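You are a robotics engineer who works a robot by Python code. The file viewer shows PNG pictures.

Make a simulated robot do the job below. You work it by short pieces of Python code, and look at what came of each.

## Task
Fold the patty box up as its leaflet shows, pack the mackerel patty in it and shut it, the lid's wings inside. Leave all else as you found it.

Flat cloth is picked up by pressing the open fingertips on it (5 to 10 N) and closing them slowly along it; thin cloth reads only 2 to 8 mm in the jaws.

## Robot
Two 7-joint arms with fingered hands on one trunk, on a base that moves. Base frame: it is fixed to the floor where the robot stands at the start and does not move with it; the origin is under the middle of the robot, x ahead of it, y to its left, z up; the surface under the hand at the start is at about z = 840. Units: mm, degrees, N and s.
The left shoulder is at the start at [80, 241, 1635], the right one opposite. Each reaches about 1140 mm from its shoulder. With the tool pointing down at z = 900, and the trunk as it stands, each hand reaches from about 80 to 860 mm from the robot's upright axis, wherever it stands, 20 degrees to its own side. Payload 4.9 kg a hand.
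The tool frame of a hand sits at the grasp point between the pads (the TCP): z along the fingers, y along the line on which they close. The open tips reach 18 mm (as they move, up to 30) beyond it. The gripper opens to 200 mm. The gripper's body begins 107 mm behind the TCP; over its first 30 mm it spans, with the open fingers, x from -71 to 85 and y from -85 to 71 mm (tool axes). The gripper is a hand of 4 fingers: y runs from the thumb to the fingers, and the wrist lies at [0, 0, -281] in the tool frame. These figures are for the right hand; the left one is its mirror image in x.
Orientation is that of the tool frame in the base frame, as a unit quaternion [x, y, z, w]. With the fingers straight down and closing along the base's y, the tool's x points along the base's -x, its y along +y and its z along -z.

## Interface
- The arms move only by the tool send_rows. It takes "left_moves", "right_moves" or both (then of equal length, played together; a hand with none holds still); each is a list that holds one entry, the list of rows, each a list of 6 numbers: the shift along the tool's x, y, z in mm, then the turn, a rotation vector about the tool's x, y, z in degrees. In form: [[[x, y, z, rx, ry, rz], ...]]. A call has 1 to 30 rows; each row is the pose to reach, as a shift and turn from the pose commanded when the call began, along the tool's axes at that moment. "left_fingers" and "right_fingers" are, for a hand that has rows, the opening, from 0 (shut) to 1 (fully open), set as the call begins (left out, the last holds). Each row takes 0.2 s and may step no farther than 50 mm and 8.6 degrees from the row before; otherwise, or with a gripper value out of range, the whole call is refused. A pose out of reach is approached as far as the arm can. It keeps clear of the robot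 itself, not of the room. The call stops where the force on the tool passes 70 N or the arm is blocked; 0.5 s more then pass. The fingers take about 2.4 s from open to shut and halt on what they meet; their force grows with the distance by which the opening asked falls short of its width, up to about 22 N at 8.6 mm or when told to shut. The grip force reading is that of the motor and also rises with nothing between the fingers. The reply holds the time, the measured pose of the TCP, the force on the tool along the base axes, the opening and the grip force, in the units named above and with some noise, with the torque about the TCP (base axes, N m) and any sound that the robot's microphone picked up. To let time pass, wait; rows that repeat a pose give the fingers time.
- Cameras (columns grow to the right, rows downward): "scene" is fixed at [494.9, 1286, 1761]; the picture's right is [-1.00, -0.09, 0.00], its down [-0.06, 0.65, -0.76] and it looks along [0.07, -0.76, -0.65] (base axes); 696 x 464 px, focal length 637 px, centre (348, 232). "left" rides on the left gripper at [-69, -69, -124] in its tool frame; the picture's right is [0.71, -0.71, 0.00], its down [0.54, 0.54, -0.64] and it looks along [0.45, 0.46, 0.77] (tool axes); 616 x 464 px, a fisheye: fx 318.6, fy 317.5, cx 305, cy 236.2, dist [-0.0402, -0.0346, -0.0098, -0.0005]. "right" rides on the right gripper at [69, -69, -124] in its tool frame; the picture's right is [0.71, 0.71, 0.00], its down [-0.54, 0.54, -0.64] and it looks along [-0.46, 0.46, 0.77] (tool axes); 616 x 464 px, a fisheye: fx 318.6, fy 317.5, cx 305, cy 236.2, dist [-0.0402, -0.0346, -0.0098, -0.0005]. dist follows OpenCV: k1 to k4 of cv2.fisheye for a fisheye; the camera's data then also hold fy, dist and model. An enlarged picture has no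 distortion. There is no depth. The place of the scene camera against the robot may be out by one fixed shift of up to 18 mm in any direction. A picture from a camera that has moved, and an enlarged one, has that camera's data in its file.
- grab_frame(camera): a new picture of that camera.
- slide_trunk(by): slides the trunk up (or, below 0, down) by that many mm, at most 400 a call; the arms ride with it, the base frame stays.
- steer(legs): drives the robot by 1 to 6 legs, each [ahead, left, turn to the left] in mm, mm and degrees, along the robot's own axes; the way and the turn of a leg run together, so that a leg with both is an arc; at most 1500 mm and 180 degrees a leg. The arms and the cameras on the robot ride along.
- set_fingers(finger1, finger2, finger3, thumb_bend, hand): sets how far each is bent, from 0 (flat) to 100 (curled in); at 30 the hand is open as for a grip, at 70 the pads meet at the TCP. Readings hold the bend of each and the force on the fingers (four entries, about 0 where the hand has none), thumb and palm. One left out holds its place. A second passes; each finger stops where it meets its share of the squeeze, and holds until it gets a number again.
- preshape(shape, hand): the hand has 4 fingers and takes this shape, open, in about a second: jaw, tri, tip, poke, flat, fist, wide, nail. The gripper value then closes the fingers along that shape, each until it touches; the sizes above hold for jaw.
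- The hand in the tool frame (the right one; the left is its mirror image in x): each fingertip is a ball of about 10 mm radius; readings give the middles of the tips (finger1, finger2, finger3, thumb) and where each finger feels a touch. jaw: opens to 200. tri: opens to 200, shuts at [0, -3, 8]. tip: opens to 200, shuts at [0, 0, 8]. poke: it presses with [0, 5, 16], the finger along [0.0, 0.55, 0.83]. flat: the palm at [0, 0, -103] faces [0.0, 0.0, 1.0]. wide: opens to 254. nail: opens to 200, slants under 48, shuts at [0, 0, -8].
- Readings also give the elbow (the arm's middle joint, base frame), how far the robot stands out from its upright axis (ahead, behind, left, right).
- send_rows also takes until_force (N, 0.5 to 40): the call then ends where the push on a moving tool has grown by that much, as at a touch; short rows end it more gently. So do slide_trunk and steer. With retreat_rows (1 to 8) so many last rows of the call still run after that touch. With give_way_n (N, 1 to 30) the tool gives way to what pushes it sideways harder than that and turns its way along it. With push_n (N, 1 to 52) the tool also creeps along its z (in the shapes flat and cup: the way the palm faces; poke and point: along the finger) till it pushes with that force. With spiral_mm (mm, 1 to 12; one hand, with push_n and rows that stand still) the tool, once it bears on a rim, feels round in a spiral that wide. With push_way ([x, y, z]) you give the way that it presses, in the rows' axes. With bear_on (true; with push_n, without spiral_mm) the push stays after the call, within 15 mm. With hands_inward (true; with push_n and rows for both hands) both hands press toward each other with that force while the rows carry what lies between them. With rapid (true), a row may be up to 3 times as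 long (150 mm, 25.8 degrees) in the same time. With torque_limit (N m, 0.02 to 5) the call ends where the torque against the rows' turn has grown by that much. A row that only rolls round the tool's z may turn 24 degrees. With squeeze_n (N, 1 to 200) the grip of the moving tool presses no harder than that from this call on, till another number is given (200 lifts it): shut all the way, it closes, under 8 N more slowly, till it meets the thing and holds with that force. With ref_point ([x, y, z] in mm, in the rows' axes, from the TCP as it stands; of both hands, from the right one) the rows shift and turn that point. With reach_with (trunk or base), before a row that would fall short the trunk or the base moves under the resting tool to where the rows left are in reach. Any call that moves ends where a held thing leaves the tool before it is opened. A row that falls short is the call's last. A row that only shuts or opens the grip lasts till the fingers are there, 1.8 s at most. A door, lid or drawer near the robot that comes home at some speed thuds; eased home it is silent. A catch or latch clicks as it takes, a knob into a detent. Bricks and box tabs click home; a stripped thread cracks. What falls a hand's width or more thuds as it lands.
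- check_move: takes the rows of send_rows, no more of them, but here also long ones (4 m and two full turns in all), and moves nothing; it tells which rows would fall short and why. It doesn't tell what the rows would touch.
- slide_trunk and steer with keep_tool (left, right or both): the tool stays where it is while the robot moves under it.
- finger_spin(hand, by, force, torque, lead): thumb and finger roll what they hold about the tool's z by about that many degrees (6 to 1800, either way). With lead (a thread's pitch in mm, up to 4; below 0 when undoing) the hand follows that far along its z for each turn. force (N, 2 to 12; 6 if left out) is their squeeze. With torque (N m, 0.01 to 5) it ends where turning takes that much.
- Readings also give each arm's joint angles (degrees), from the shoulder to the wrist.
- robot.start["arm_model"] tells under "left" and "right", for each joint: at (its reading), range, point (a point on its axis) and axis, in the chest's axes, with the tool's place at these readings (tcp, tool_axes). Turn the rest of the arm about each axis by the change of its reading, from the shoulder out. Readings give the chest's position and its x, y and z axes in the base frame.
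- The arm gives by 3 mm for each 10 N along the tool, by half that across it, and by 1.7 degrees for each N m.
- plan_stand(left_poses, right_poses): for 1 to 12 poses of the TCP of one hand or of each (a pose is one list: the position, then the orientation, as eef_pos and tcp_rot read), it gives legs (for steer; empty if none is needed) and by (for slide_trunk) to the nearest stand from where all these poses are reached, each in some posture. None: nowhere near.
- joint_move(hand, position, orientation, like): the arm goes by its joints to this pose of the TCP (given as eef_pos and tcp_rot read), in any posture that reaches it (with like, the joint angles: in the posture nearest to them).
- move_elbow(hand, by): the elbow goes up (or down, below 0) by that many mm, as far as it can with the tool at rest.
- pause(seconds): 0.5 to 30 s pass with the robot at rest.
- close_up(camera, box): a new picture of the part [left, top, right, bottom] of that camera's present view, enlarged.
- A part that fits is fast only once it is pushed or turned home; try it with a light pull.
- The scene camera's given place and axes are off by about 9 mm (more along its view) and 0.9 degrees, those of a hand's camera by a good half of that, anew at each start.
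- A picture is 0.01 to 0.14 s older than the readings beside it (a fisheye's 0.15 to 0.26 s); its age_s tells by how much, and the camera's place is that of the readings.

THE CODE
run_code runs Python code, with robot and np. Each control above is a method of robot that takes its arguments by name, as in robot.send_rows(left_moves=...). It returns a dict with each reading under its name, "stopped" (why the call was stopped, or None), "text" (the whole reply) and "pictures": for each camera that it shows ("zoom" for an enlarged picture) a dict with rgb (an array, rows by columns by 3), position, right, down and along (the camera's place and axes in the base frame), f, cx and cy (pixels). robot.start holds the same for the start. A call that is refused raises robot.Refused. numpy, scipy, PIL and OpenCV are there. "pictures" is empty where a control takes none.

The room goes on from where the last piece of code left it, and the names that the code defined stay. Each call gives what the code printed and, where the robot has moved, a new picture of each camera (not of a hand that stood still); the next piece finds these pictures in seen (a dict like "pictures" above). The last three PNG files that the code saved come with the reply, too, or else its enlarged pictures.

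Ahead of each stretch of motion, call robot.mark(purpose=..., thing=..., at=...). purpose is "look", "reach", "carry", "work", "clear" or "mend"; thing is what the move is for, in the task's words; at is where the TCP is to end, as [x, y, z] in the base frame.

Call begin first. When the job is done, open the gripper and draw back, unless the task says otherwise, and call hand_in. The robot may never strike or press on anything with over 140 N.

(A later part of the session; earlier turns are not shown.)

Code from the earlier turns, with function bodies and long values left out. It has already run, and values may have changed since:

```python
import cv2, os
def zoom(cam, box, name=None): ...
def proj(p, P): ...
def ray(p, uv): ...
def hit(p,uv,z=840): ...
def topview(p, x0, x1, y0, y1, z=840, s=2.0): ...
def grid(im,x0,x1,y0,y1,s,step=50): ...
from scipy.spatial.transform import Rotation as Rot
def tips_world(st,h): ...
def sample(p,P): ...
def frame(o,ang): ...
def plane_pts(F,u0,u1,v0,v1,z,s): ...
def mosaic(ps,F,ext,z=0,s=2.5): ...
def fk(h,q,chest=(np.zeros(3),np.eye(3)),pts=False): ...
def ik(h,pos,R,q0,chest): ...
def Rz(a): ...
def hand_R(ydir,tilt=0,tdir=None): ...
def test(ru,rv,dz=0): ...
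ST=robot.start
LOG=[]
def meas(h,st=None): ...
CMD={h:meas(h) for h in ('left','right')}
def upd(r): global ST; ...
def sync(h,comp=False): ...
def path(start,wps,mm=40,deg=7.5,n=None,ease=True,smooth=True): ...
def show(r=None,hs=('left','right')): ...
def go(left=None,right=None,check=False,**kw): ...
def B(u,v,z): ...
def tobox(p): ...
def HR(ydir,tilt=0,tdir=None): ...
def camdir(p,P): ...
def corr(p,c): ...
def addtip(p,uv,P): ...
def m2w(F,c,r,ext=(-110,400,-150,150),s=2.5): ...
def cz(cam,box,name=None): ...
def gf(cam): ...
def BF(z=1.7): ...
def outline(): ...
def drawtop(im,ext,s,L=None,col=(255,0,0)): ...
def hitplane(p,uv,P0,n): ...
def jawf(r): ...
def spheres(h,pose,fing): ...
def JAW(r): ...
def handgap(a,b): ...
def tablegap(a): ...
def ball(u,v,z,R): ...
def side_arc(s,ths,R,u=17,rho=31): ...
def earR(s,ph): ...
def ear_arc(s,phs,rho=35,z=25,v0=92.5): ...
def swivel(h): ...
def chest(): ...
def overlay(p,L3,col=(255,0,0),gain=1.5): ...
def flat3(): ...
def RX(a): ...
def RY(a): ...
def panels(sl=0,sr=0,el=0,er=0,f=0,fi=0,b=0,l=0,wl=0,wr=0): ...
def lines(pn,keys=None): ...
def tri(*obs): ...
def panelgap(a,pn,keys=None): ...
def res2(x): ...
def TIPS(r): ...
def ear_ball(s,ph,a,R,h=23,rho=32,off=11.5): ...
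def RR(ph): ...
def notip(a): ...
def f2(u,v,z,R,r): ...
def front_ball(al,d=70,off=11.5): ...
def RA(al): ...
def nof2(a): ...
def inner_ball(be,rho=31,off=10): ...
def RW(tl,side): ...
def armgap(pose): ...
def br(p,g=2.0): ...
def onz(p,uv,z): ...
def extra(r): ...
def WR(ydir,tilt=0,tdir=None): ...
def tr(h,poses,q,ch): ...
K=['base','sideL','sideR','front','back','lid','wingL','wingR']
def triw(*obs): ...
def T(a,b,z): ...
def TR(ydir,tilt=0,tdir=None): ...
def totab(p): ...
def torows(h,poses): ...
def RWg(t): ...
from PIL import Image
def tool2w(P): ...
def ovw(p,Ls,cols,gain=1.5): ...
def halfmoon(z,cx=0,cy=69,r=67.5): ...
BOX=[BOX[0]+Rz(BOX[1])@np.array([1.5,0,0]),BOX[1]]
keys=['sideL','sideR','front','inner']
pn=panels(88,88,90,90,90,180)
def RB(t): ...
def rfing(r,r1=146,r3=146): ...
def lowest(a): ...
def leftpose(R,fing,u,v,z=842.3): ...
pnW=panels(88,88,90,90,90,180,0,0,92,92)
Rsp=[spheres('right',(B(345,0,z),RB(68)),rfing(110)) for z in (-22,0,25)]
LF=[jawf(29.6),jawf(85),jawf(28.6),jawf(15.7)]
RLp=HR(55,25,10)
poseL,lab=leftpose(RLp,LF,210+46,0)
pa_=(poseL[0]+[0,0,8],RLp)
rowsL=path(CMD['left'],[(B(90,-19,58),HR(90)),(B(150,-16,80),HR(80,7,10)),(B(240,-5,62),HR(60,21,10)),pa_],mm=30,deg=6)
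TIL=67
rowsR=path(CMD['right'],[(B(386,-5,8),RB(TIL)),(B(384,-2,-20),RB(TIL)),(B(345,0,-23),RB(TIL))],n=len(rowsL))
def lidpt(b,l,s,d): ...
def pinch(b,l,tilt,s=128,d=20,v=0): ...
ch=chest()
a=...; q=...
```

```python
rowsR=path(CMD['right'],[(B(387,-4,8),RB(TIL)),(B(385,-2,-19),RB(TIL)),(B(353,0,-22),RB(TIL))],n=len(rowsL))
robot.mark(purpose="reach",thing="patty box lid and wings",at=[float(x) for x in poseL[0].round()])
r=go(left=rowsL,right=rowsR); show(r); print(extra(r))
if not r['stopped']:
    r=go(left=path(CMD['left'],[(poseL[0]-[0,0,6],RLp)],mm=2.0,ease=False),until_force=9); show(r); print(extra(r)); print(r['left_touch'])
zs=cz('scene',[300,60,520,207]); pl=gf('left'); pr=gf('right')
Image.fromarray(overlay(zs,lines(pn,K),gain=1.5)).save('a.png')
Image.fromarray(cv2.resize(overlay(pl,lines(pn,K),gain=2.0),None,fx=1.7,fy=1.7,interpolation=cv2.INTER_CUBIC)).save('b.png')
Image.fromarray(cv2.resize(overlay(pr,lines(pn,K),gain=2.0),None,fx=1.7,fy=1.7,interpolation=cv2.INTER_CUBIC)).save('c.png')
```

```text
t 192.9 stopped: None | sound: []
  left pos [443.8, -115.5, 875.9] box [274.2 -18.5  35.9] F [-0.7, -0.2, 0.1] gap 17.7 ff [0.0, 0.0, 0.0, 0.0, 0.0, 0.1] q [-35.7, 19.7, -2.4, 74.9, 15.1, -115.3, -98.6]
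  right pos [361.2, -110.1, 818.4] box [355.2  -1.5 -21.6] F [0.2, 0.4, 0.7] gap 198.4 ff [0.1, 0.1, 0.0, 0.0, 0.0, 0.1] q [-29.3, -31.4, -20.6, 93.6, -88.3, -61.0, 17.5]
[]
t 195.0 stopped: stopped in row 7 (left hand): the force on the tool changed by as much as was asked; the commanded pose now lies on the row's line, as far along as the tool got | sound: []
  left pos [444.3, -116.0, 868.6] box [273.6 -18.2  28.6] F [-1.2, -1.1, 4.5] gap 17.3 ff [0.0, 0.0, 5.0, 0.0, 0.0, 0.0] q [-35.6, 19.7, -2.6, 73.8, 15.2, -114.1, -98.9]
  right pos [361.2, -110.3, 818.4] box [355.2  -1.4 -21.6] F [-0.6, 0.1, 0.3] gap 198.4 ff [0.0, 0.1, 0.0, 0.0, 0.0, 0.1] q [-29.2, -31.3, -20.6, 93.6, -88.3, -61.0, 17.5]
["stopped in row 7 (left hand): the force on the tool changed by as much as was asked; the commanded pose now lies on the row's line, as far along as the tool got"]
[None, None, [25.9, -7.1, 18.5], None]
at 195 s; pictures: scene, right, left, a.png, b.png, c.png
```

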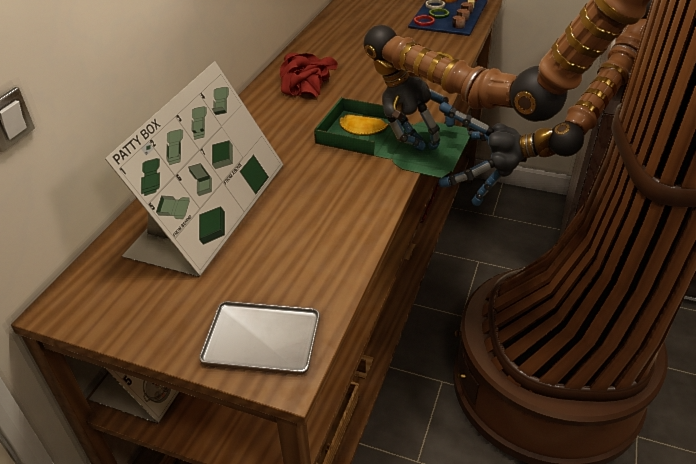

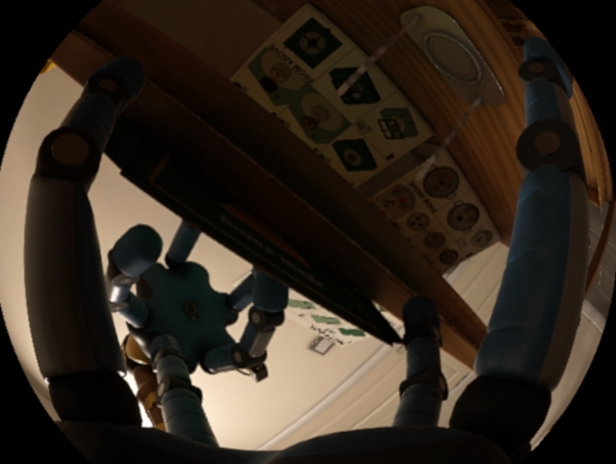

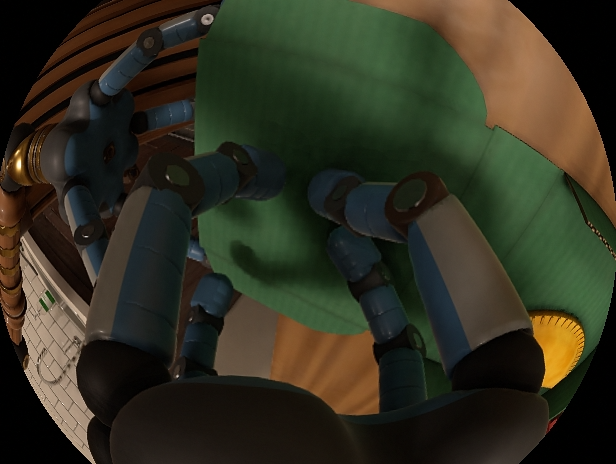

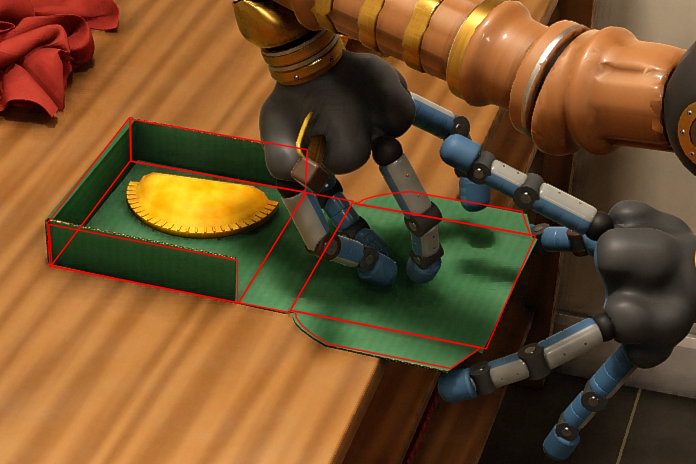

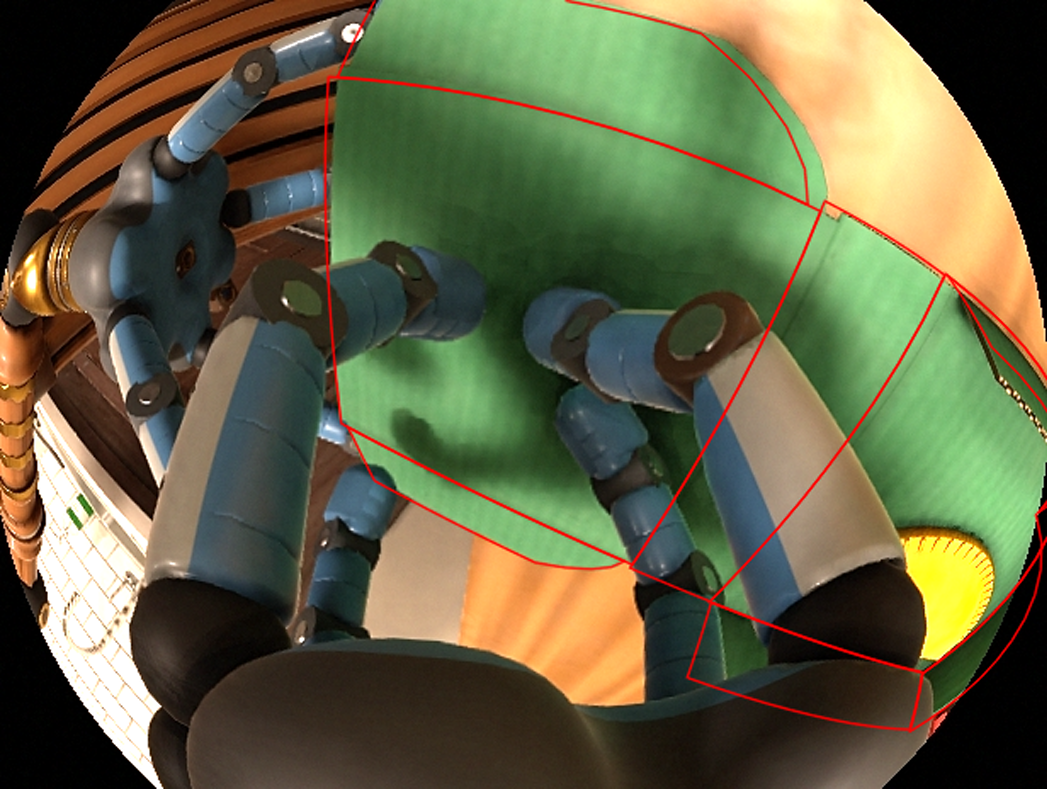

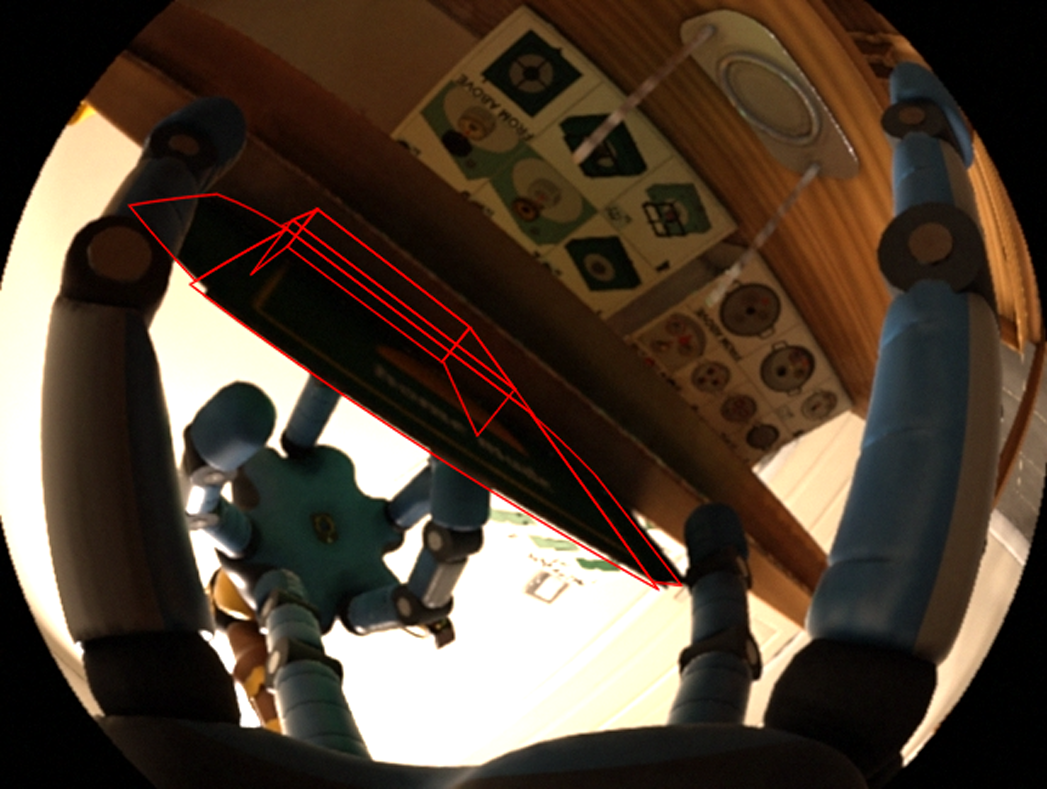

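```python
za=cz('right',[70,100,190,220]); zb=cz('right',[350,280,440,370]); zc=cz('left',[130,0,290,130])
Image.fromarray(overlay(za,lines(pn,['lid','wingL','wingR']),gain=3.0)).save('a.png')
Image.fromarray(overlay(zb,lines(pn,['lid','wingL','wingR']),gain=2.0)).save('b.png')
Image.fromarray(overlay(zc,lines(pn,['lid','wingL','wingR']),gain=1.6)).save('c.png')
print([tobox(x).round(1) for x in tips_world(ST,'right')])
```

```text
[array([ 421.3,   -0.9, -148. ]), array([ 347.6, -111.5,  -25.7]), array([310. ,  -1.4, 116.3]), array([347.7, 108. , -24.4])]
at 195 s; pictures: a.png, b.png, c.png
```

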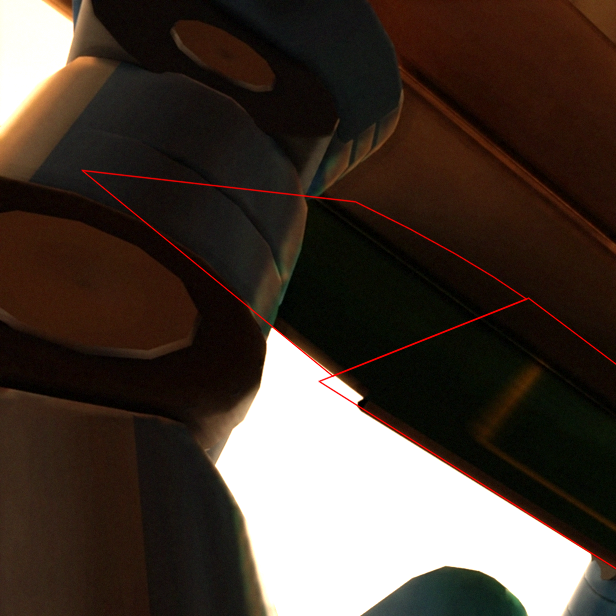

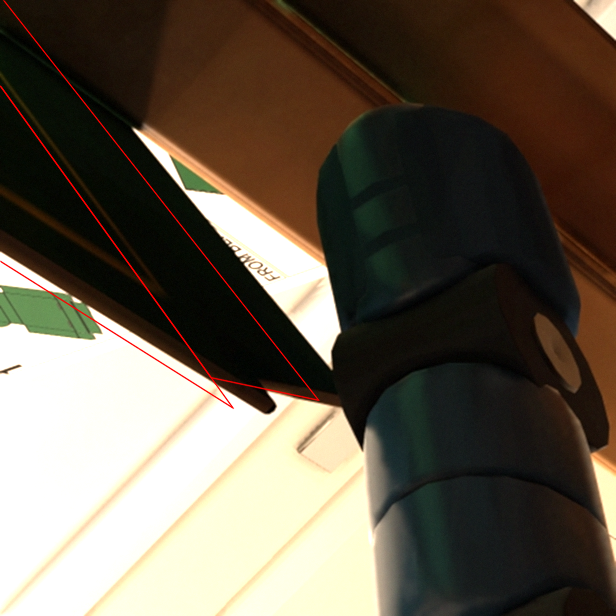

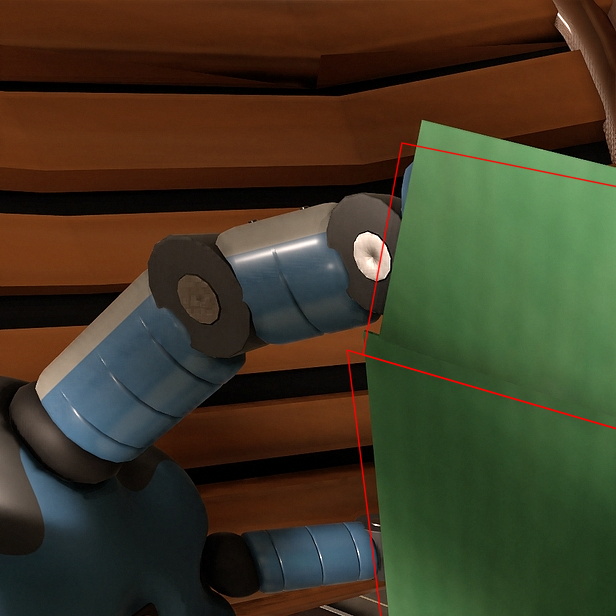

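```python
print('left corner', tri((zb,(272,408)),(zc,(365,331))), onz(zc,(365,331),2.5), onz(zb,(272,408),2))
print('right corner', onz(za,(360,404),2))
print('wing tip', onz(zc,(421,121),2.5))
pc_=pr['position']; print(tobox(za['position']),tobox(zc['position']))
for p,uv in ((za,(360,404)),(zb,(272,408))):
    d=ray(p,uv)@Rz(BOX[1]); o=tobox(p['position'])
    for u in (367,369,371,373): t=(u-o[0])/d[0]; print((o+t*d).round(1),end=' ')
    print()
zd=cz('scene',[425,110,485,185]); ze=cz('left',[180,230,300,330])
Image.fromarray(overlay(zd,lines(pn,['lid','wingL','wingR']),gain=1.6)).save('a.png')
Image.fromarray(overlay(ze,lines(pn,['lid','wingL','wingR']),gain=2.0)).save('b.png')
zf=cz('left',[440,80,600,240]); Image.fromarray(overlay(zf,lines(pn,K),gain=1.6)).save('c.png')
```

```text
left corner (array([369. , -92.1,  -1. ]), [1.5, 1.5]) [364.1 -92.3   2.5] [ 363.6 -101.2    2. ]
right corner [369.5  83.1   2. ]
wing tip [ 345.9 -125.9    2.5]
[491.01561973  66.02822121 -39.21377719] [ 235.00119059 -119.94326226  143.82710735]
[367.   83.5   2.9] [369.   83.2   2.2] [371.   82.9   1.5] [373.   82.6   0.8] 
[367.  -96.7   0.9] [369.  -94.1   0.2] [371.  -91.5  -0.4] [373.  -88.8  -1.1]
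at 195 s; pictures: a.png, b.png, c.png
```

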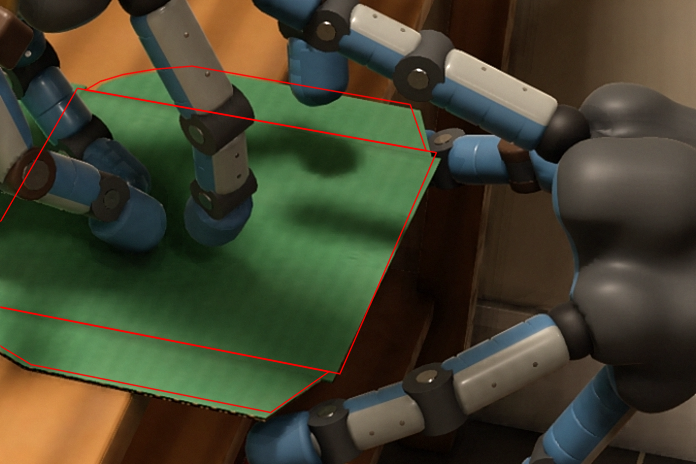

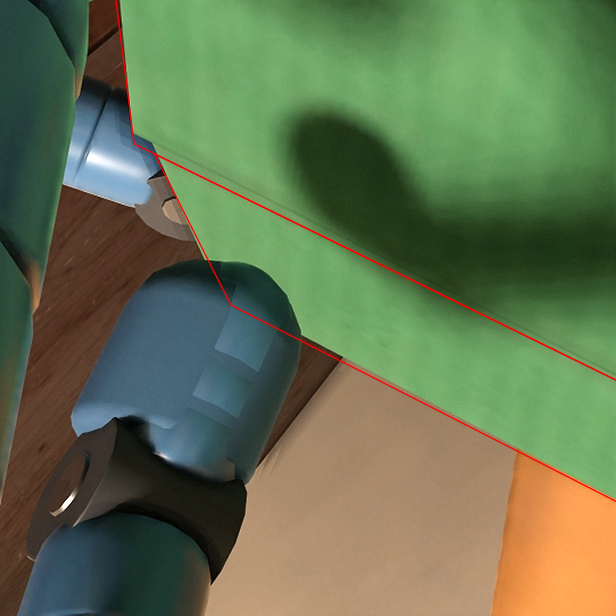

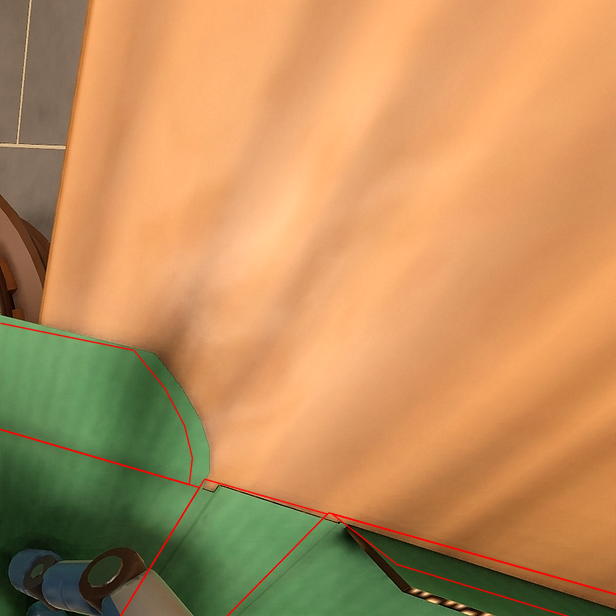

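```python
BOX0=[BOX[0].copy(),BOX[1]]
piv=B(100,0,0); ang=BOX[1]-1.0
BOX=[piv-Rz(ang)@np.array([102.,0,0]),ang]
pn=panels(88,89,90,90,90,180)
def tile(ims,w=520):
    ims=[cv2.resize(i,(w,int(i.shape[0]*w/i.shape[1]))) for i in ims]; h=max(i.shape[0] for i in ims)
    return np.hstack([np.pad(i,((0,h-i.shape[0]),(0,0),(0,0))) for i in ims])
Image.fromarray(tile([overlay(za,lines(pn,['lid','wingL','wingR']),gain=3.0),overlay(zb,lines(pn,['lid','wingL','wingR']),gain=2.0),overlay(zc,lines(pn,['lid','wingL','wingR']),gain=1.6)])).save('a.png')
Image.fromarray(tile([overlay(ze,lines(pn,K),gain=2.0),overlay(zf,lines(pn,K),gain=1.6)])).save('b.png')
Image.fromarray(overlay(zs,lines(pn,K),gain=1.5)).save('c.png')
print([tobox(x).round(1) for x in tips_world(ST,'right')],tobox(CMD['right'][0]).round(1),tobox(meas('right')[0]).round(1))
print(Rot.from_matrix(meas('right')[1]@RB(TIL).T).as_rotvec(degrees=True)@Rz(BOX[1]))
```

```text
[array([ 423.3,    4.7, -148. ]), array([ 351.5, -107.1,  -25.7]), array([312. ,   2.3, 116.3]), array([347.7, 112.3, -24.4])] [355.    4.4 -22. ] [357.2   3.1 -21.6]
[-0.0422197  -0.23601281  1.05133842]
at 195 s; pictures: a.png, b.png, c.png
```

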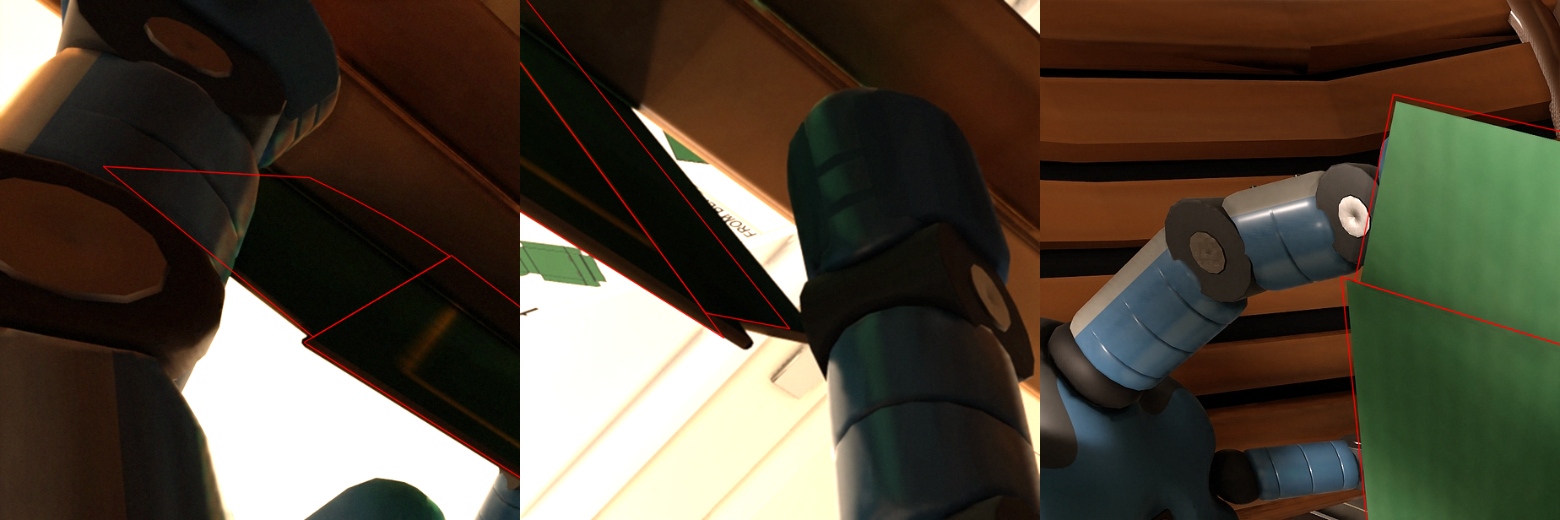

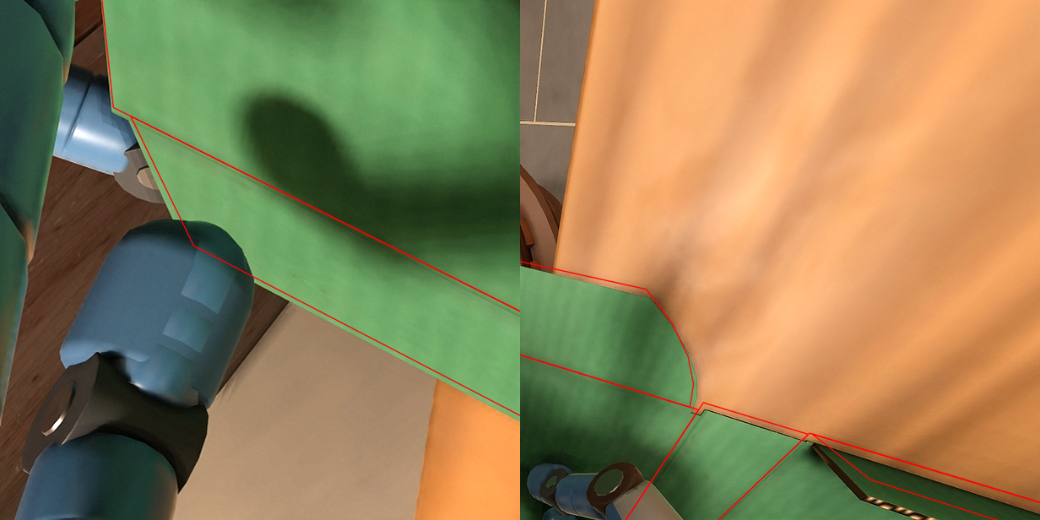

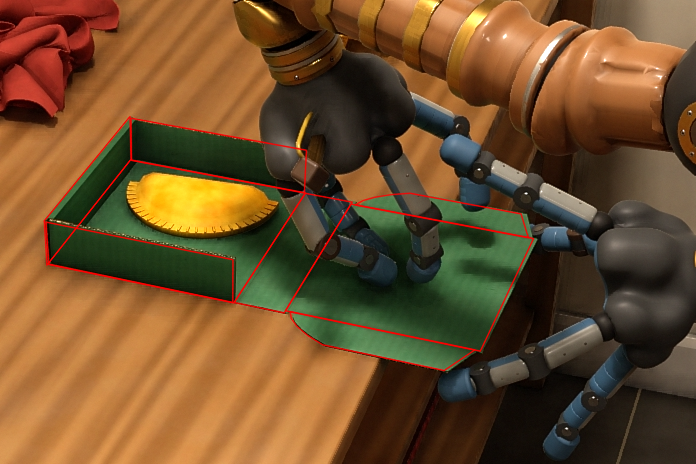

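```python
OFF=meas('right')[0]-CMD['right'][0]; print(OFF@Rz(BOX[1]))
def RP_(u,v,z,t): return (B(u,v,z)-0.6*OFF,RB(t))
robot.mark(purpose="work",thing="patty box wings",at=[float(x) for x in B(350.5,0,20).round()])
pl0,Rl0=CMD['left']
rowsR=path(CMD['right'],[RP_(350.5,0,-19,TIL),RP_(350.5,0,17,TIL)],mm=6,ease=False)
rowsL=[(pl0-[0,0,1.5],Rl0),(pl0-[0,0,3.0],Rl0)]
r=go(left=rowsL,right=rowsR); show(r); print(extra(r)); print(r.get('left_touch'),r.get('right_touch'),r['right_fingertips'])
zs=cz('scene',[360,80,520,187]); pl=gf('left'); pr=gf('right')
pw_=panels(88,89,90,90,90,180,0,0,52,52)
Image.fromarray(overlay(zs,lines(pw_,K),gain=1.5)).save('a.png')
Image.fromarray(cv2.resize(overlay(pr,lines(pw_,['lid','wingL','wingR']),gain=2.0),None,fx=1.7,fy=1.7,interpolation=cv2.INTER_CUBIC)).save('c.png')
```

```text
[ 2.1988088  -1.31225975  0.4       ]
t 197.1 stopped: None | sound: []
  left pos [446.6, -115.4, 872.9] box [273.9 -16.4  32.9] F [0.6, 2.0, 27.2] gap 16.3 ff [0.0, 0.0, 10.7, 0.0, 16.0, 0.1] q [-35.5, 19.9, -2.6, 74.3, 15.0, -114.4, -99.1]
  right pos [367.6, -107.8, 855.9] box [351.7  -1.1  15.9] F [-0.4, 0.0, -9.9] gap 199.5 ff [0.1, 4.6, 0.0, 0.1, 4.8, 0.0] q [-28.5, -32.7, -20.9, 100.0, -86.0, -61.5, 11.8]
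[]
[None, None, [23.7, -5.2, 16.4], [6.5, -11.9, 17.8]] [None, [-5.8, 104.9, -11.1], None, [-7.4, -105.0, -12.8]] [[142.2, -0.5, -10.9], [2.1, 109.6, 8.8], [-144.5, 0.1, -12.9], [-0.4, -109.4, 7.9]]
at 197 s; pictures: scene, right, left, a.png, c.png
```

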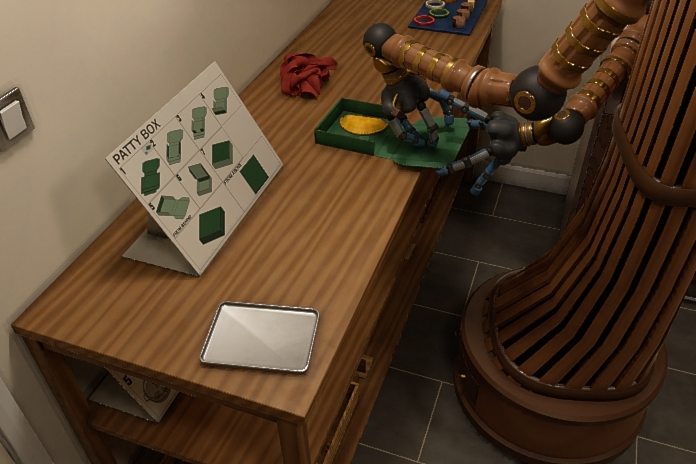

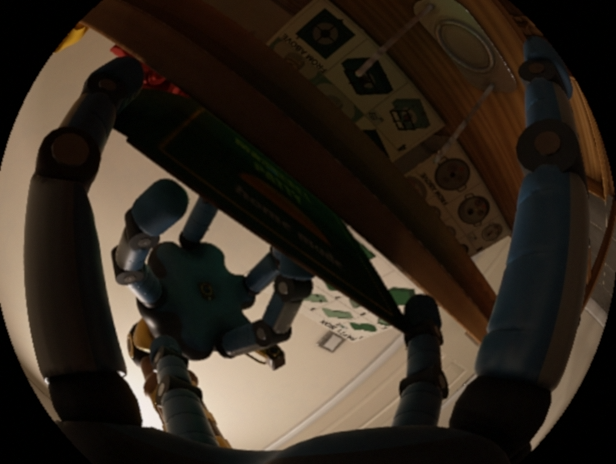

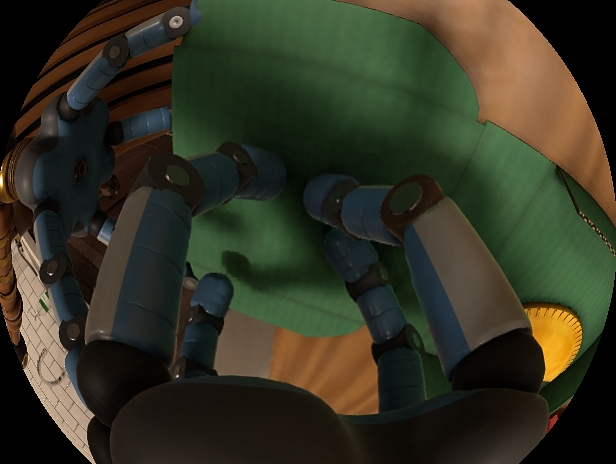

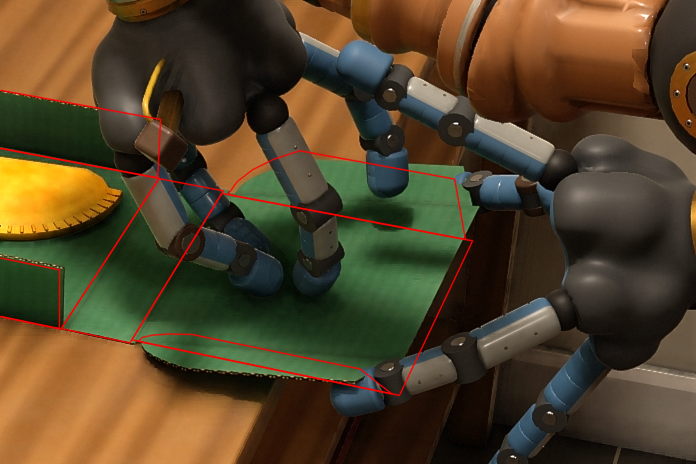

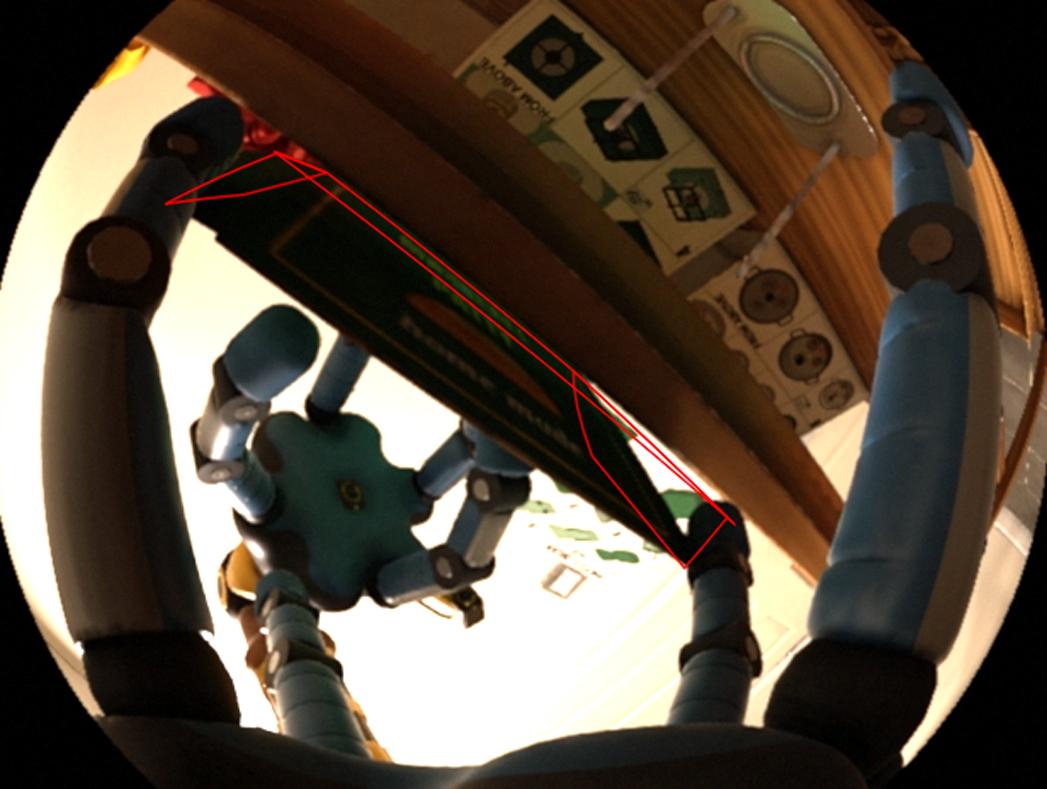

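```python
zA=cz('scene',[380,105,480,185]); zB=cz('left',[130,0,330,150]); zC=cz('right',[70,80,230,200]); zD=cz('right',[330,230,450,360])
for nm,(l_,w_) in (('a',(8,15)),):
    pw_=panels(88,89,90,90,90,180,0,l_,w_,w_)
    Image.fromarray(overlay(zA,lines(pw_,K),gain=1.6)).save('a.png')
    Image.fromarray(tile([overlay(zC,lines(pw_,['lid','wingL','wingR']),gain=3.5),overlay(zD,lines(pw_,['lid','wingL','wingR']),gain=2.5)],616)).save('b.png')
    Image.fromarray(overlay(zB,lines(pw_,K),gain=1.6)).save('c.png')
pR,RR=meas('right'); pL,RL=meas('left')
print([tobox(pR+RR@np.array(t)).round(1) for t in ST['right_touch'] if t],[tobox(pL+RL@np.array(t)).round(1) for t in ST['left_touch'] if t])
print(ST['left_moment'],ST['right_moment'],ST['left_fingertips'])
```

```text
[array([ 360.2, -106. ,   25.9]), array([360.1, 104. ,  27.5])] [array([259.7,  -5.8,   9.5]), array([270.2, -21. ,  11.3])]
[-0.06, -0.21, -0.07] [-0.05, -0.04, -0.03] [[-29.6, 0.3, 7.3], [0.2, 85.0, 8.1], [27.4, 1.4, 6.8], [0.2, -10.9, 6.7]]
at 197 s; pictures: a.png, b.png, c.png
```

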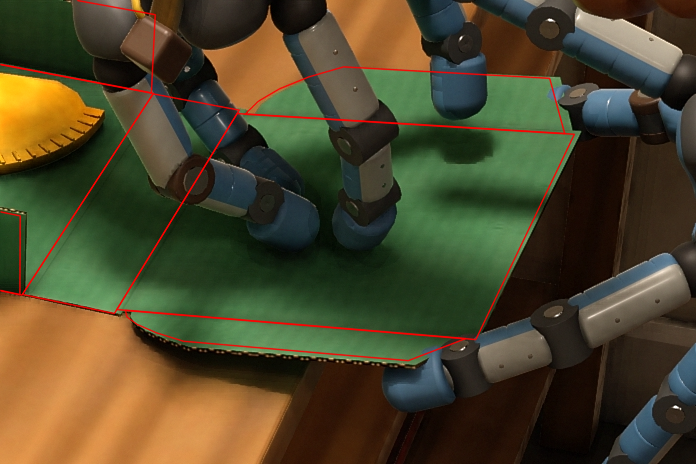

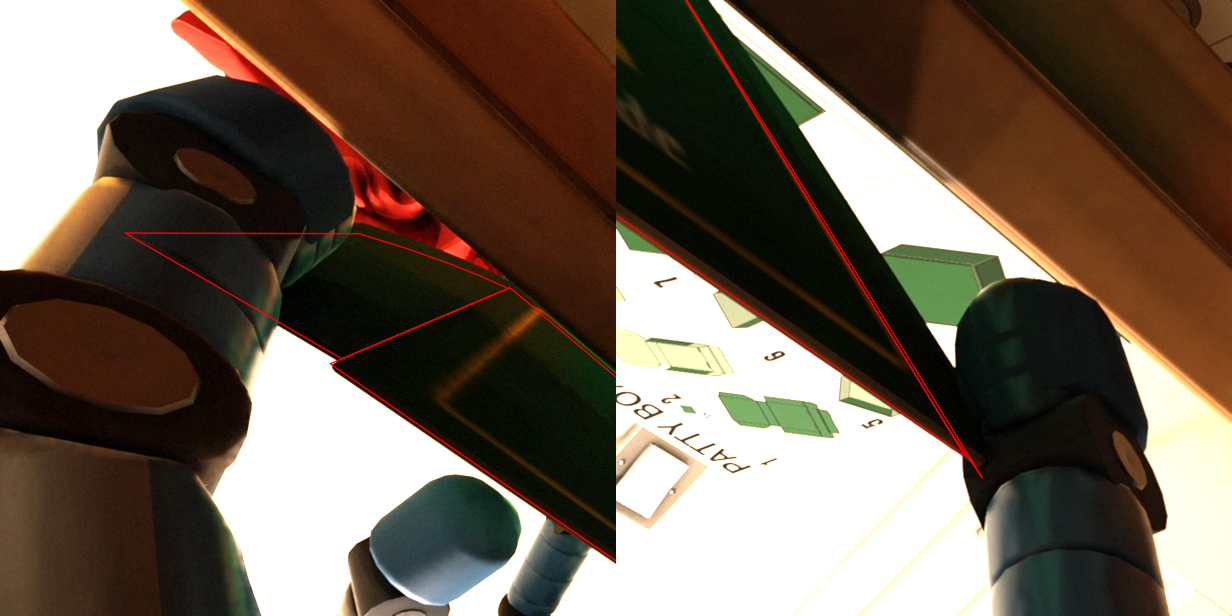

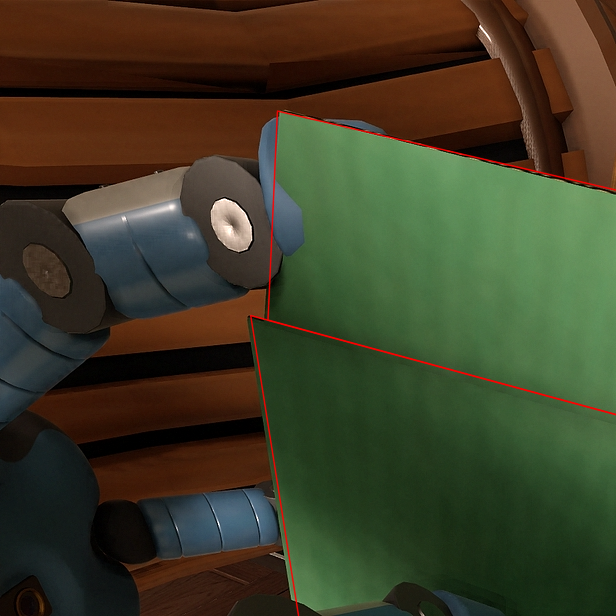

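```python
for l in LOG:
    if l['time']<116:
        print(l['time'],'L',np.round(l['left_eef_pos']).astype(int).tolist(),l['left_ft_force'],l['left_finger forces'][:5],'| R',np.round(l['right_eef_pos']).astype(int).tolist(),l['right_ft_force'],l['right_finger forces'][:5],l.get('right_touch'))
```

```text
2.5 L [325, 686, 1042] [0.7, -0.6, -0.3] [0.0, 0.0, 0.0, 0.0, 0.1] | R [594, -109, 892] [-0.1, 0.2, 0.0] [0.1, 0.1, 0.0, 0.1, 0.0] None
4.7 L [326, 687, 1043] [-1.0, -0.4, 0.5] [0.0, 0.1, 0.0, 0.1, 0.0] | R [593, -108, 862] [0.2, 0.3, 0.6] [0.1, 0.2, 0.0, 0.0, 0.1] None
7.5 L [327, 686, 1042] [-0.6, 0.5, -0.2] [0.1, 0.1, 0.0, 0.0, 0.1] | R [497, -81, 862] [4.5, -1.7, 12.9] [6.0, 4.1, 2.5, 0.0, 0.1] [[60.7, -1.6, 18.9], [1.5, 60.7, 18.9], [-59.4, -1.2, 18.3], None]
9.1 L [327, 686, 1042] [-0.2, -0.6, 0.4] [0.0, 0.1, 0.1, 0.0, 0.1] | R [496, -80, 861] [3.0, -0.3, 13.0] [7.3, 3.5, 2.7, 0.0, 0.0] [[59.6, -0.8, 20.2], [-0.2, 60.2, 20.4], [-59.7, -0.6, 19.0], None]
15.3 L [467, 177, 902] [0.2, -0.4, 0.0] [0.0, 0.1, 0.0, 0.0, 0.0] | R [675, -130, 881] [0.4, -0.8, -1.0] [0.1, 0.0, 0.0, 0.0, 0.0] None
16.2 L [467, 177, 902] [0.4, -0.1, 0.0] [0.0, 0.0, 0.0, 0.0, 0.0] | R [675, -130, 881] [-0.9, -0.3, 0.5] [0.1, 0.0, 0.1, 0.0, 0.0] None
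17.2 L [467, 177, 902] [0.9, -1.0, -0.3] [0.1, 0.0, 0.0, 0.0, 0.0] | R [674, -126, 862] [0.4, -0.2, 0.6] [0.0, 0.0, 0.0, 0.1, 0.0] None
20.4 L [466, 177, 902] [0.0, 0.0, -1.3] [0.0, 0.0, 0.1, 0.0, 0.0] | R [567, -94, 857] [3.2, -0.6, 5.8] [0.0, 2.9, 0.0, 0.0, 2.4] [None, [-0.1, 110.3, 15.3], None, [1.0, -110.4, 15.9]]
22.8 L [467, 177, 902] [-0.9, 0.5, -0.2] [0.0, 0.1, 0.1, 0.0, 0.1] | R [503, -89, 876] [0.0, 0.1, 0.6] [0.0, 0.0, 0.1, 0.0, 0.1] None
24.1 L [467, 177, 902] [0.7, -0.1, 0.2] [0.1, 0.0, 0.0, 0.0, 0.0] | R [503, -89, 876] [0.3, 0.9, -0.9] [0.1, 0.0, 0.0, 0.0, 0.0] None
26.0 L [467, 177, 902] [0.4, 0.6, 0.2] [0.0, 0.0, 0.0, 0.0, 0.0] | R [503, -88, 875] [-1.2, -0.9, 1.1] [0.0, 0.1, 0.0, 0.1, 0.0] None
32.6 L [460, 152, 883] [-1.2, -0.8, 0.0] [0.0, 0.0, 0.0, 0.0, 0.0] | R [503, -87, 875] [0.1, -0.5, -0.1] [0.0, 0.0, 0.0, 0.0, 0.0] None
34.5 L [459, 152, 883] [-0.4, 0.0, -0.4] [0.0, 0.0, 0.0, 0.0, 0.0] | R [504, -88, 861] [-2.2, 0.2, 11.9] [1.8, 0.8, 3.3, 0.0, 5.5] [[59.8, -4.1, 19.4], [-0.2, 59.8, 19.3], [-58.1, -2.8, 19.1], [0.0, -63.8, 18.3]]
37.2 L [453, 78, 825] [-0.5, -0.4, -0.2] [0.1, 0.0, 0.0, 0.1, 0.0] | R [504, -88, 862] [0.3, -1.8, 15.3] [6.7, 4.0, 5.1, 0.0, 0.1] [[55.8, 10.5, 20.6], [3.8, 58.6, 19.8], [-57.1, -4.9, 20.6], None]
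40.7 L [442, 41, 879] [-1.0, 2.4, 2.0] [0.1, 0.0, 0.0, 0.0, 3.0] | R [505, -90, 861] [1.5, -5.0, 16.5] [6.7, 3.6, 6.3, 0.1, 0.0] [[66.0, -0.8, 19.3], [0.1, 65.0, 18.6], [-66.6, -1.1, 20.1], None]
42.6 L [445, 52, 873] [-0.2, 1.3, -0.6] [0.1, 0.1, 0.0, 0.1, 1.6] | R [506, -90, 860] [2.2, -2.4, 13.7] [5.1, 0.0, 8.2, 0.0, 0.1] [[54.8, -1.1, 19.5], None, [-57.0, -2.4, 18.7], None]
44.5 L [438, 26, 874] [0.2, 3.0, 3.1] [0.0, 0.1, 0.0, 0.1, 3.7] | R [505, -88, 860] [1.3, -1.2, 12.9] [5.4, 4.9, 0.7, 0.0, 2.8] [[52.8, 0.9, 17.6], [2.0, 51.8, 17.4], [-50.5, -2.0, 18.5], [0.1, -65.8, 18.4]]
46.8 L [498, 148, 976] [0.6, 0.1, -0.4] [0.0, 0.1, 0.1, 0.0, 0.0] | R [506, -89, 861] [0.5, -2.5, 15.9] [7.4, 2.7, 5.5, 0.0, 0.0] [[65.7, -6.9, 18.9], [2.5, 65.9, 20.1], [-63.3, -0.1, 20.1], None]
47.7 L [498, 148, 976] [0.3, 0.6, 0.0] [0.0, 0.0, 0.0, 0.0, 0.1] | R [506, -88, 861] [-1.5, -0.4, 11.6] [3.5, 4.0, 3.8, 0.1, 2.3] [[60.9, -8.5, 19.7], [8.1, 60.2, 18.8], [-58.3, -8.6, 19.2], [-1.5, -64.3, 19.2]]
48.7 L [502, 145, 975] [0.1, 0.0, 0.7] [0.0, 0.0, 0.1, 0.0, 0.0] | R [502, -88, 874] [0.5, -0.3, 0.3] [0.0, 0.0, 0.1, 0.0, 0.1] None
55.0 L [544, -88, 875] [0.1, 0.4, 0.6] [0.0, 0.0, 0.0, 0.0, 0.0] | R [348, -251, 900] [0.0, -0.7, 0.5] [0.0, 0.0, 0.0, 0.0, 0.0] None
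56.9 L [543, -90, 857] [-3.5, 1.5, 21.6] [0.0, 7.5, 0.0, 0.0, 14.5] | R [345, -251, 899] [-0.3, 0.1, -0.1] [0.0, 0.0, 0.0, 0.0, 0.1] None
58.5 L [545, -92, 860] [-0.6, 1.6, 30.0] [0.0, 15.8, 0.0, 0.1, 14.3] | R [345, -251, 900] [1.1, -0.3, -0.5] [0.0, 0.1, 0.0, 0.1, 0.0] None
60.4 L [546, -91, 863] [3.0, -2.5, 19.7] [0.0, 14.8, 0.0, 0.0, 5.3] | R [382, -188, 831] [-0.2, -1.2, -0.2] [0.0, 0.0, 0.0, 0.0, 0.0] None
65.6 L [545, -90, 861] [-1.8, 0.8, 19.2] [0.0, 12.8, 0.0, 0.0, 6.8] | R [424, -135, 876] [-0.2, -2.4, 3.3] [0.1, 0.0, 0.1, 0.0, 3.9] [None, None, None, [6.1, -0.3, 19.0]]
68.2 L [545, -90, 861] [0.1, 0.6, 20.0] [0.0, 9.4, 0.0, 0.0, 9.8] | R [331, -163, 871] [-0.4, -0.6, -0.7] [0.0, 0.0, 0.1, 0.0, 0.1] None
69.2 L [545, -89, 861] [0.1, 1.9, 19.7] [1.4, 13.1, 0.1, 0.1, 3.8] | R [331, -163, 869] [0.4, 0.6, -0.1] [0.0, 0.0, 0.0, 0.1, 0.0] None
70.0 L [545, -89, 861] [0.4, 0.9, 15.8] [1.3, 11.4, 0.5, 0.0, 3.0] | R [331, -163, 869] [0.5, 0.3, 0.1] [0.1, 0.1, 0.1, 0.1, 0.0] None
79.2 L [545, -89, 860] [-0.6, 0.0, 18.6] [0.2, 14.1, 0.1, 0.1, 3.7] | R [394, -122, 875] [-0.5, 0.6, 0.4] [0.1, 0.0, 0.1, 0.0, 0.4] None
83.8 L [545, -89, 860] [-0.4, 0.9, 17.9] [0.4, 14.1, 0.4, 0.0, 3.6] | R [387, 72, 872] [0.2, -1.2, -0.6] [0.0, 0.0, 0.0, 0.0, 0.0] None
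88.2 L [545, -89, 860] [-1.1, 1.2, 18.5] [0.4, 14.4, 0.3, 0.0, 3.5] | R [430, 14, 877] [-1.4, 0.6, 0.8] [0.1, 0.1, 0.1, 0.0, 0.4] [None, None, None, [6.9, -1.8, 19.0]]
90.8 L [545, -89, 860] [-1.7, 1.3, 17.8] [0.5, 14.0, 0.1, 0.0, 3.4] | R [193, -139, 764] [-1.0, -0.5, -0.5] [0.0, 0.1, 0.0, 0.0, 0.1] None
91.7 L [545, -89, 860] [-0.2, 0.0, 15.6] [0.4, 12.9, 0.3, 0.1, 2.7] | R [193, -139, 764] [0.5, -0.2, -0.1] [0.1, 0.0, 0.0, 0.0, 0.1] None
94.9 L [545, -89, 860] [0.8, 0.8, 18.3] [0.7, 14.0, 0.3, 0.0, 3.4] | R [245, -85, 818] [-1.6, 0.5, 0.9] [0.1, 1.4, 0.0, 0.1, 0.1] [None, [-5.4, 118.5, 7.4], None, None]
97.4 L [544, -89, 860] [-1.5, -0.1, 17.8] [0.9, 14.4, 0.4, 0.1, 3.6] | R [371, -41, 905] [-1.7, -0.1, 1.7] [0.0, 1.5, 0.0, 0.1, 0.0] [None, [-2.0, 40.8, 13.0], None, None]
99.7 L [545, -89, 860] [-2.0, 0.0, 18.4] [0.6, 14.5, 0.5, 0.0, 3.5] | R [343, -34, 901] [-1.0, 0.0, 1.4] [0.1, 0.5, 0.0, 0.1, 0.0] [None, [-0.5, 64.6, 0.0], None, None]
100.9 L [545, -89, 860] [-1.8, 0.6, 18.9] [0.0, 14.2, 0.0, 0.0, 4.0] | R [343, -34, 901] [-0.2, -0.2, 0.9] [0.0, 0.7, 0.0, 0.0, 0.0] [None, [0.4, 63.7, 0.0], None, None]
101.8 L [545, -89, 860] [-0.6, -0.5, 18.2] [0.1, 13.9, 0.0, 0.0, 4.4] | R [343, -34, 900] [0.2, 0.5, -1.1] [0.1, 0.5, 0.0, 0.0, 0.0] [None, [0.7, 63.4, -1.2], None, None]
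102.8 L [545, -89, 860] [0.6, 1.4, 17.5] [1.3, 13.3, 0.0, 0.0, 3.8] | R [343, -34, 900] [-0.7, -0.3, 1.2] [0.0, 0.8, 0.0, 0.1, 0.0] [None, [-0.1, 65.3, 0.5], None, None]
104.0 L [545, -89, 860] [-0.3, 1.5, 18.0] [1.0, 13.5, 0.1, 0.0, 3.8] | R [343, -34, 900] [-1.1, 0.7, 0.4] [0.0, 0.7, 0.1, 0.0, 0.0] [None, [-0.3, 64.5, 0.6], None, None]
107.0 L [545, -89, 860] [-0.2, -0.5, 18.0] [0.9, 13.6, 0.0, 0.0, 3.8] | R [343, -34, 900] [-0.5, -0.4, 0.9] [0.1, 0.7, 0.1, 0.1, 0.0] [None, [0.0, 64.4, -0.6], None, None]
108.0 L [545, -89, 860] [0.3, 0.0, 19.0] [2.1, 13.5, 0.5, 0.0, 3.6] | R [343, -34, 900] [-1.5, -0.1, 0.2] [0.0, 0.6, 0.0, 0.0, 0.0] [None, [-0.8, 65.2, -0.3], None, None]
109.5 L [545, -89, 860] [0.3, 0.3, 18.6] [2.2, 13.6, 0.6, 0.0, 3.7] | R [343, -34, 900] [-0.3, -0.4, -0.1] [0.1, 0.9, 0.0, 0.1, 0.0] [None, [-0.3, 64.7, -0.9], None, None]
110.5 L [545, -89, 860] [-0.9, 0.4, 18.0] [2.1, 13.4, 0.7, 0.1, 3.7] | R [343, -34, 900] [-1.4, -0.5, -0.2] [0.0, 0.7, 0.0, 0.0, 0.1] [None, [0.6, 65.2, -0.6], None, None]
114.8 L [545, -89, 860] [-0.6, 1.7, 17.4] [2.0, 13.7, 0.0, 0.0, 4.1] | R [395, -76, 873] [0.6, -0.7, 2.5] [0.0, 2.4, 0.0, 0.0, 0.0] [None, [-5.2, 24.0, 19.0], None, None]
115.9 L [544, -89, 860] [-0.2, 0.9, 18.1] [2.0, 13.7, 0.1, 0.0, 3.8] | R [395, -75, 868] [1.1, 0.1, 1.0] [0.0, 2.9, 0.1, 0.0, 1.9] [None, [-1.4, 14.6, 11.3], None, [0.0, -9.8, 6.9]]
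at 197 s; pictures: none, as the robot has not moved
```

```python
rowsR=path(CMD['right'],[RP_(350.5,0,28,TIL)],mm=3,ease=False)
a=spheres('left',meas('left'),LF); print(handgap(a,spheres('right',rowsR[-1],rfing(110))))
r=go(right=rowsR); show(r); print(extra(r)); print(r.get('left_touch'),r.get('right_touch'),r['right_fingertips'])
pR,RR=meas('right'); pL,RL=meas('left')
print([tobox(pR+RR@np.array(t)).round(1) for t in ST['right_touch'] if t],[tobox(pL+RL@np.array(t)).round(1) for t in ST['left_touch'] if t])
def look3(b_,l_,wl,wr,zz=None):
    global zA,zB,zC,zD
    if zz is None: zA=cz('scene',[380,105,480,185]); zB=cz('left',[130,0,330,150]); zC=cz('right',[70,80,230,200]); zD=cz('right',[330,230,450,360])
    pw_=panels(88,89,90,90,90,180,b_,l_,wl,wr)
    Image.fromarray(overlay(zA,lines(pw_,K),gain=1.6)).save('a.png')
    Image.fromarray(tile([overlay(zC,lines(pw_,['lid','wingL','wingR']),gain=3.5),overlay(zD,lines(pw_,['lid','wingL','wingR']),gain=2.5)],616)).save('b.png')
    Image.fromarray(overlay(zB,lines(pw_,K),gain=1.6)).save('c.png')
look3(0,7,45,45)
```

```text
(np.float64(26.1), np.str_('kn'), np.str_('f3.tip'))
t 198.5 stopped: None | sound: []
  left pos [448.7, -118.1, 874.1] box [271.1 -14.4  34.1] F [4.2, -1.6, 29.0] gap 16.2 ff [0.0, 0.1, 15.2, 0.0, 13.3, 0.0] q [-35.4, 20.0, -2.6, 74.4, 15.0, -114.3, -99.0]
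  right pos [368.5, -110.0, 866.8] box [350.2   0.7  26.8] F [-1.1, 1.5, -10.8] gap 199.3 ff [0.0, 6.0, 0.0, 0.0, 4.1, 0.0] q [-28.4, -33.4, -20.9, 102.0, -85.5, -61.6, 9.9]
[]
[None, None, [21.4, -5.4, 16.7], [6.2, -11.5, 16.2]] [None, [-7.0, 105.8, -9.8], None, [-6.9, -103.6, -11.9]] [[142.2, -0.5, -10.9], [0.3, 110.3, 8.5], [-144.5, 0.1, -12.9], [0.5, -110.4, 9.2]]
[array([ 357.1, -105.1,   36.7]), array([357.8, 104.3,  38.2])] [array([258.6,  -5.3,  11.2]), array([267.1, -18.9,  14.2])]
at 199 s; pictures: scene, right, a.png, b.png, c.png
```

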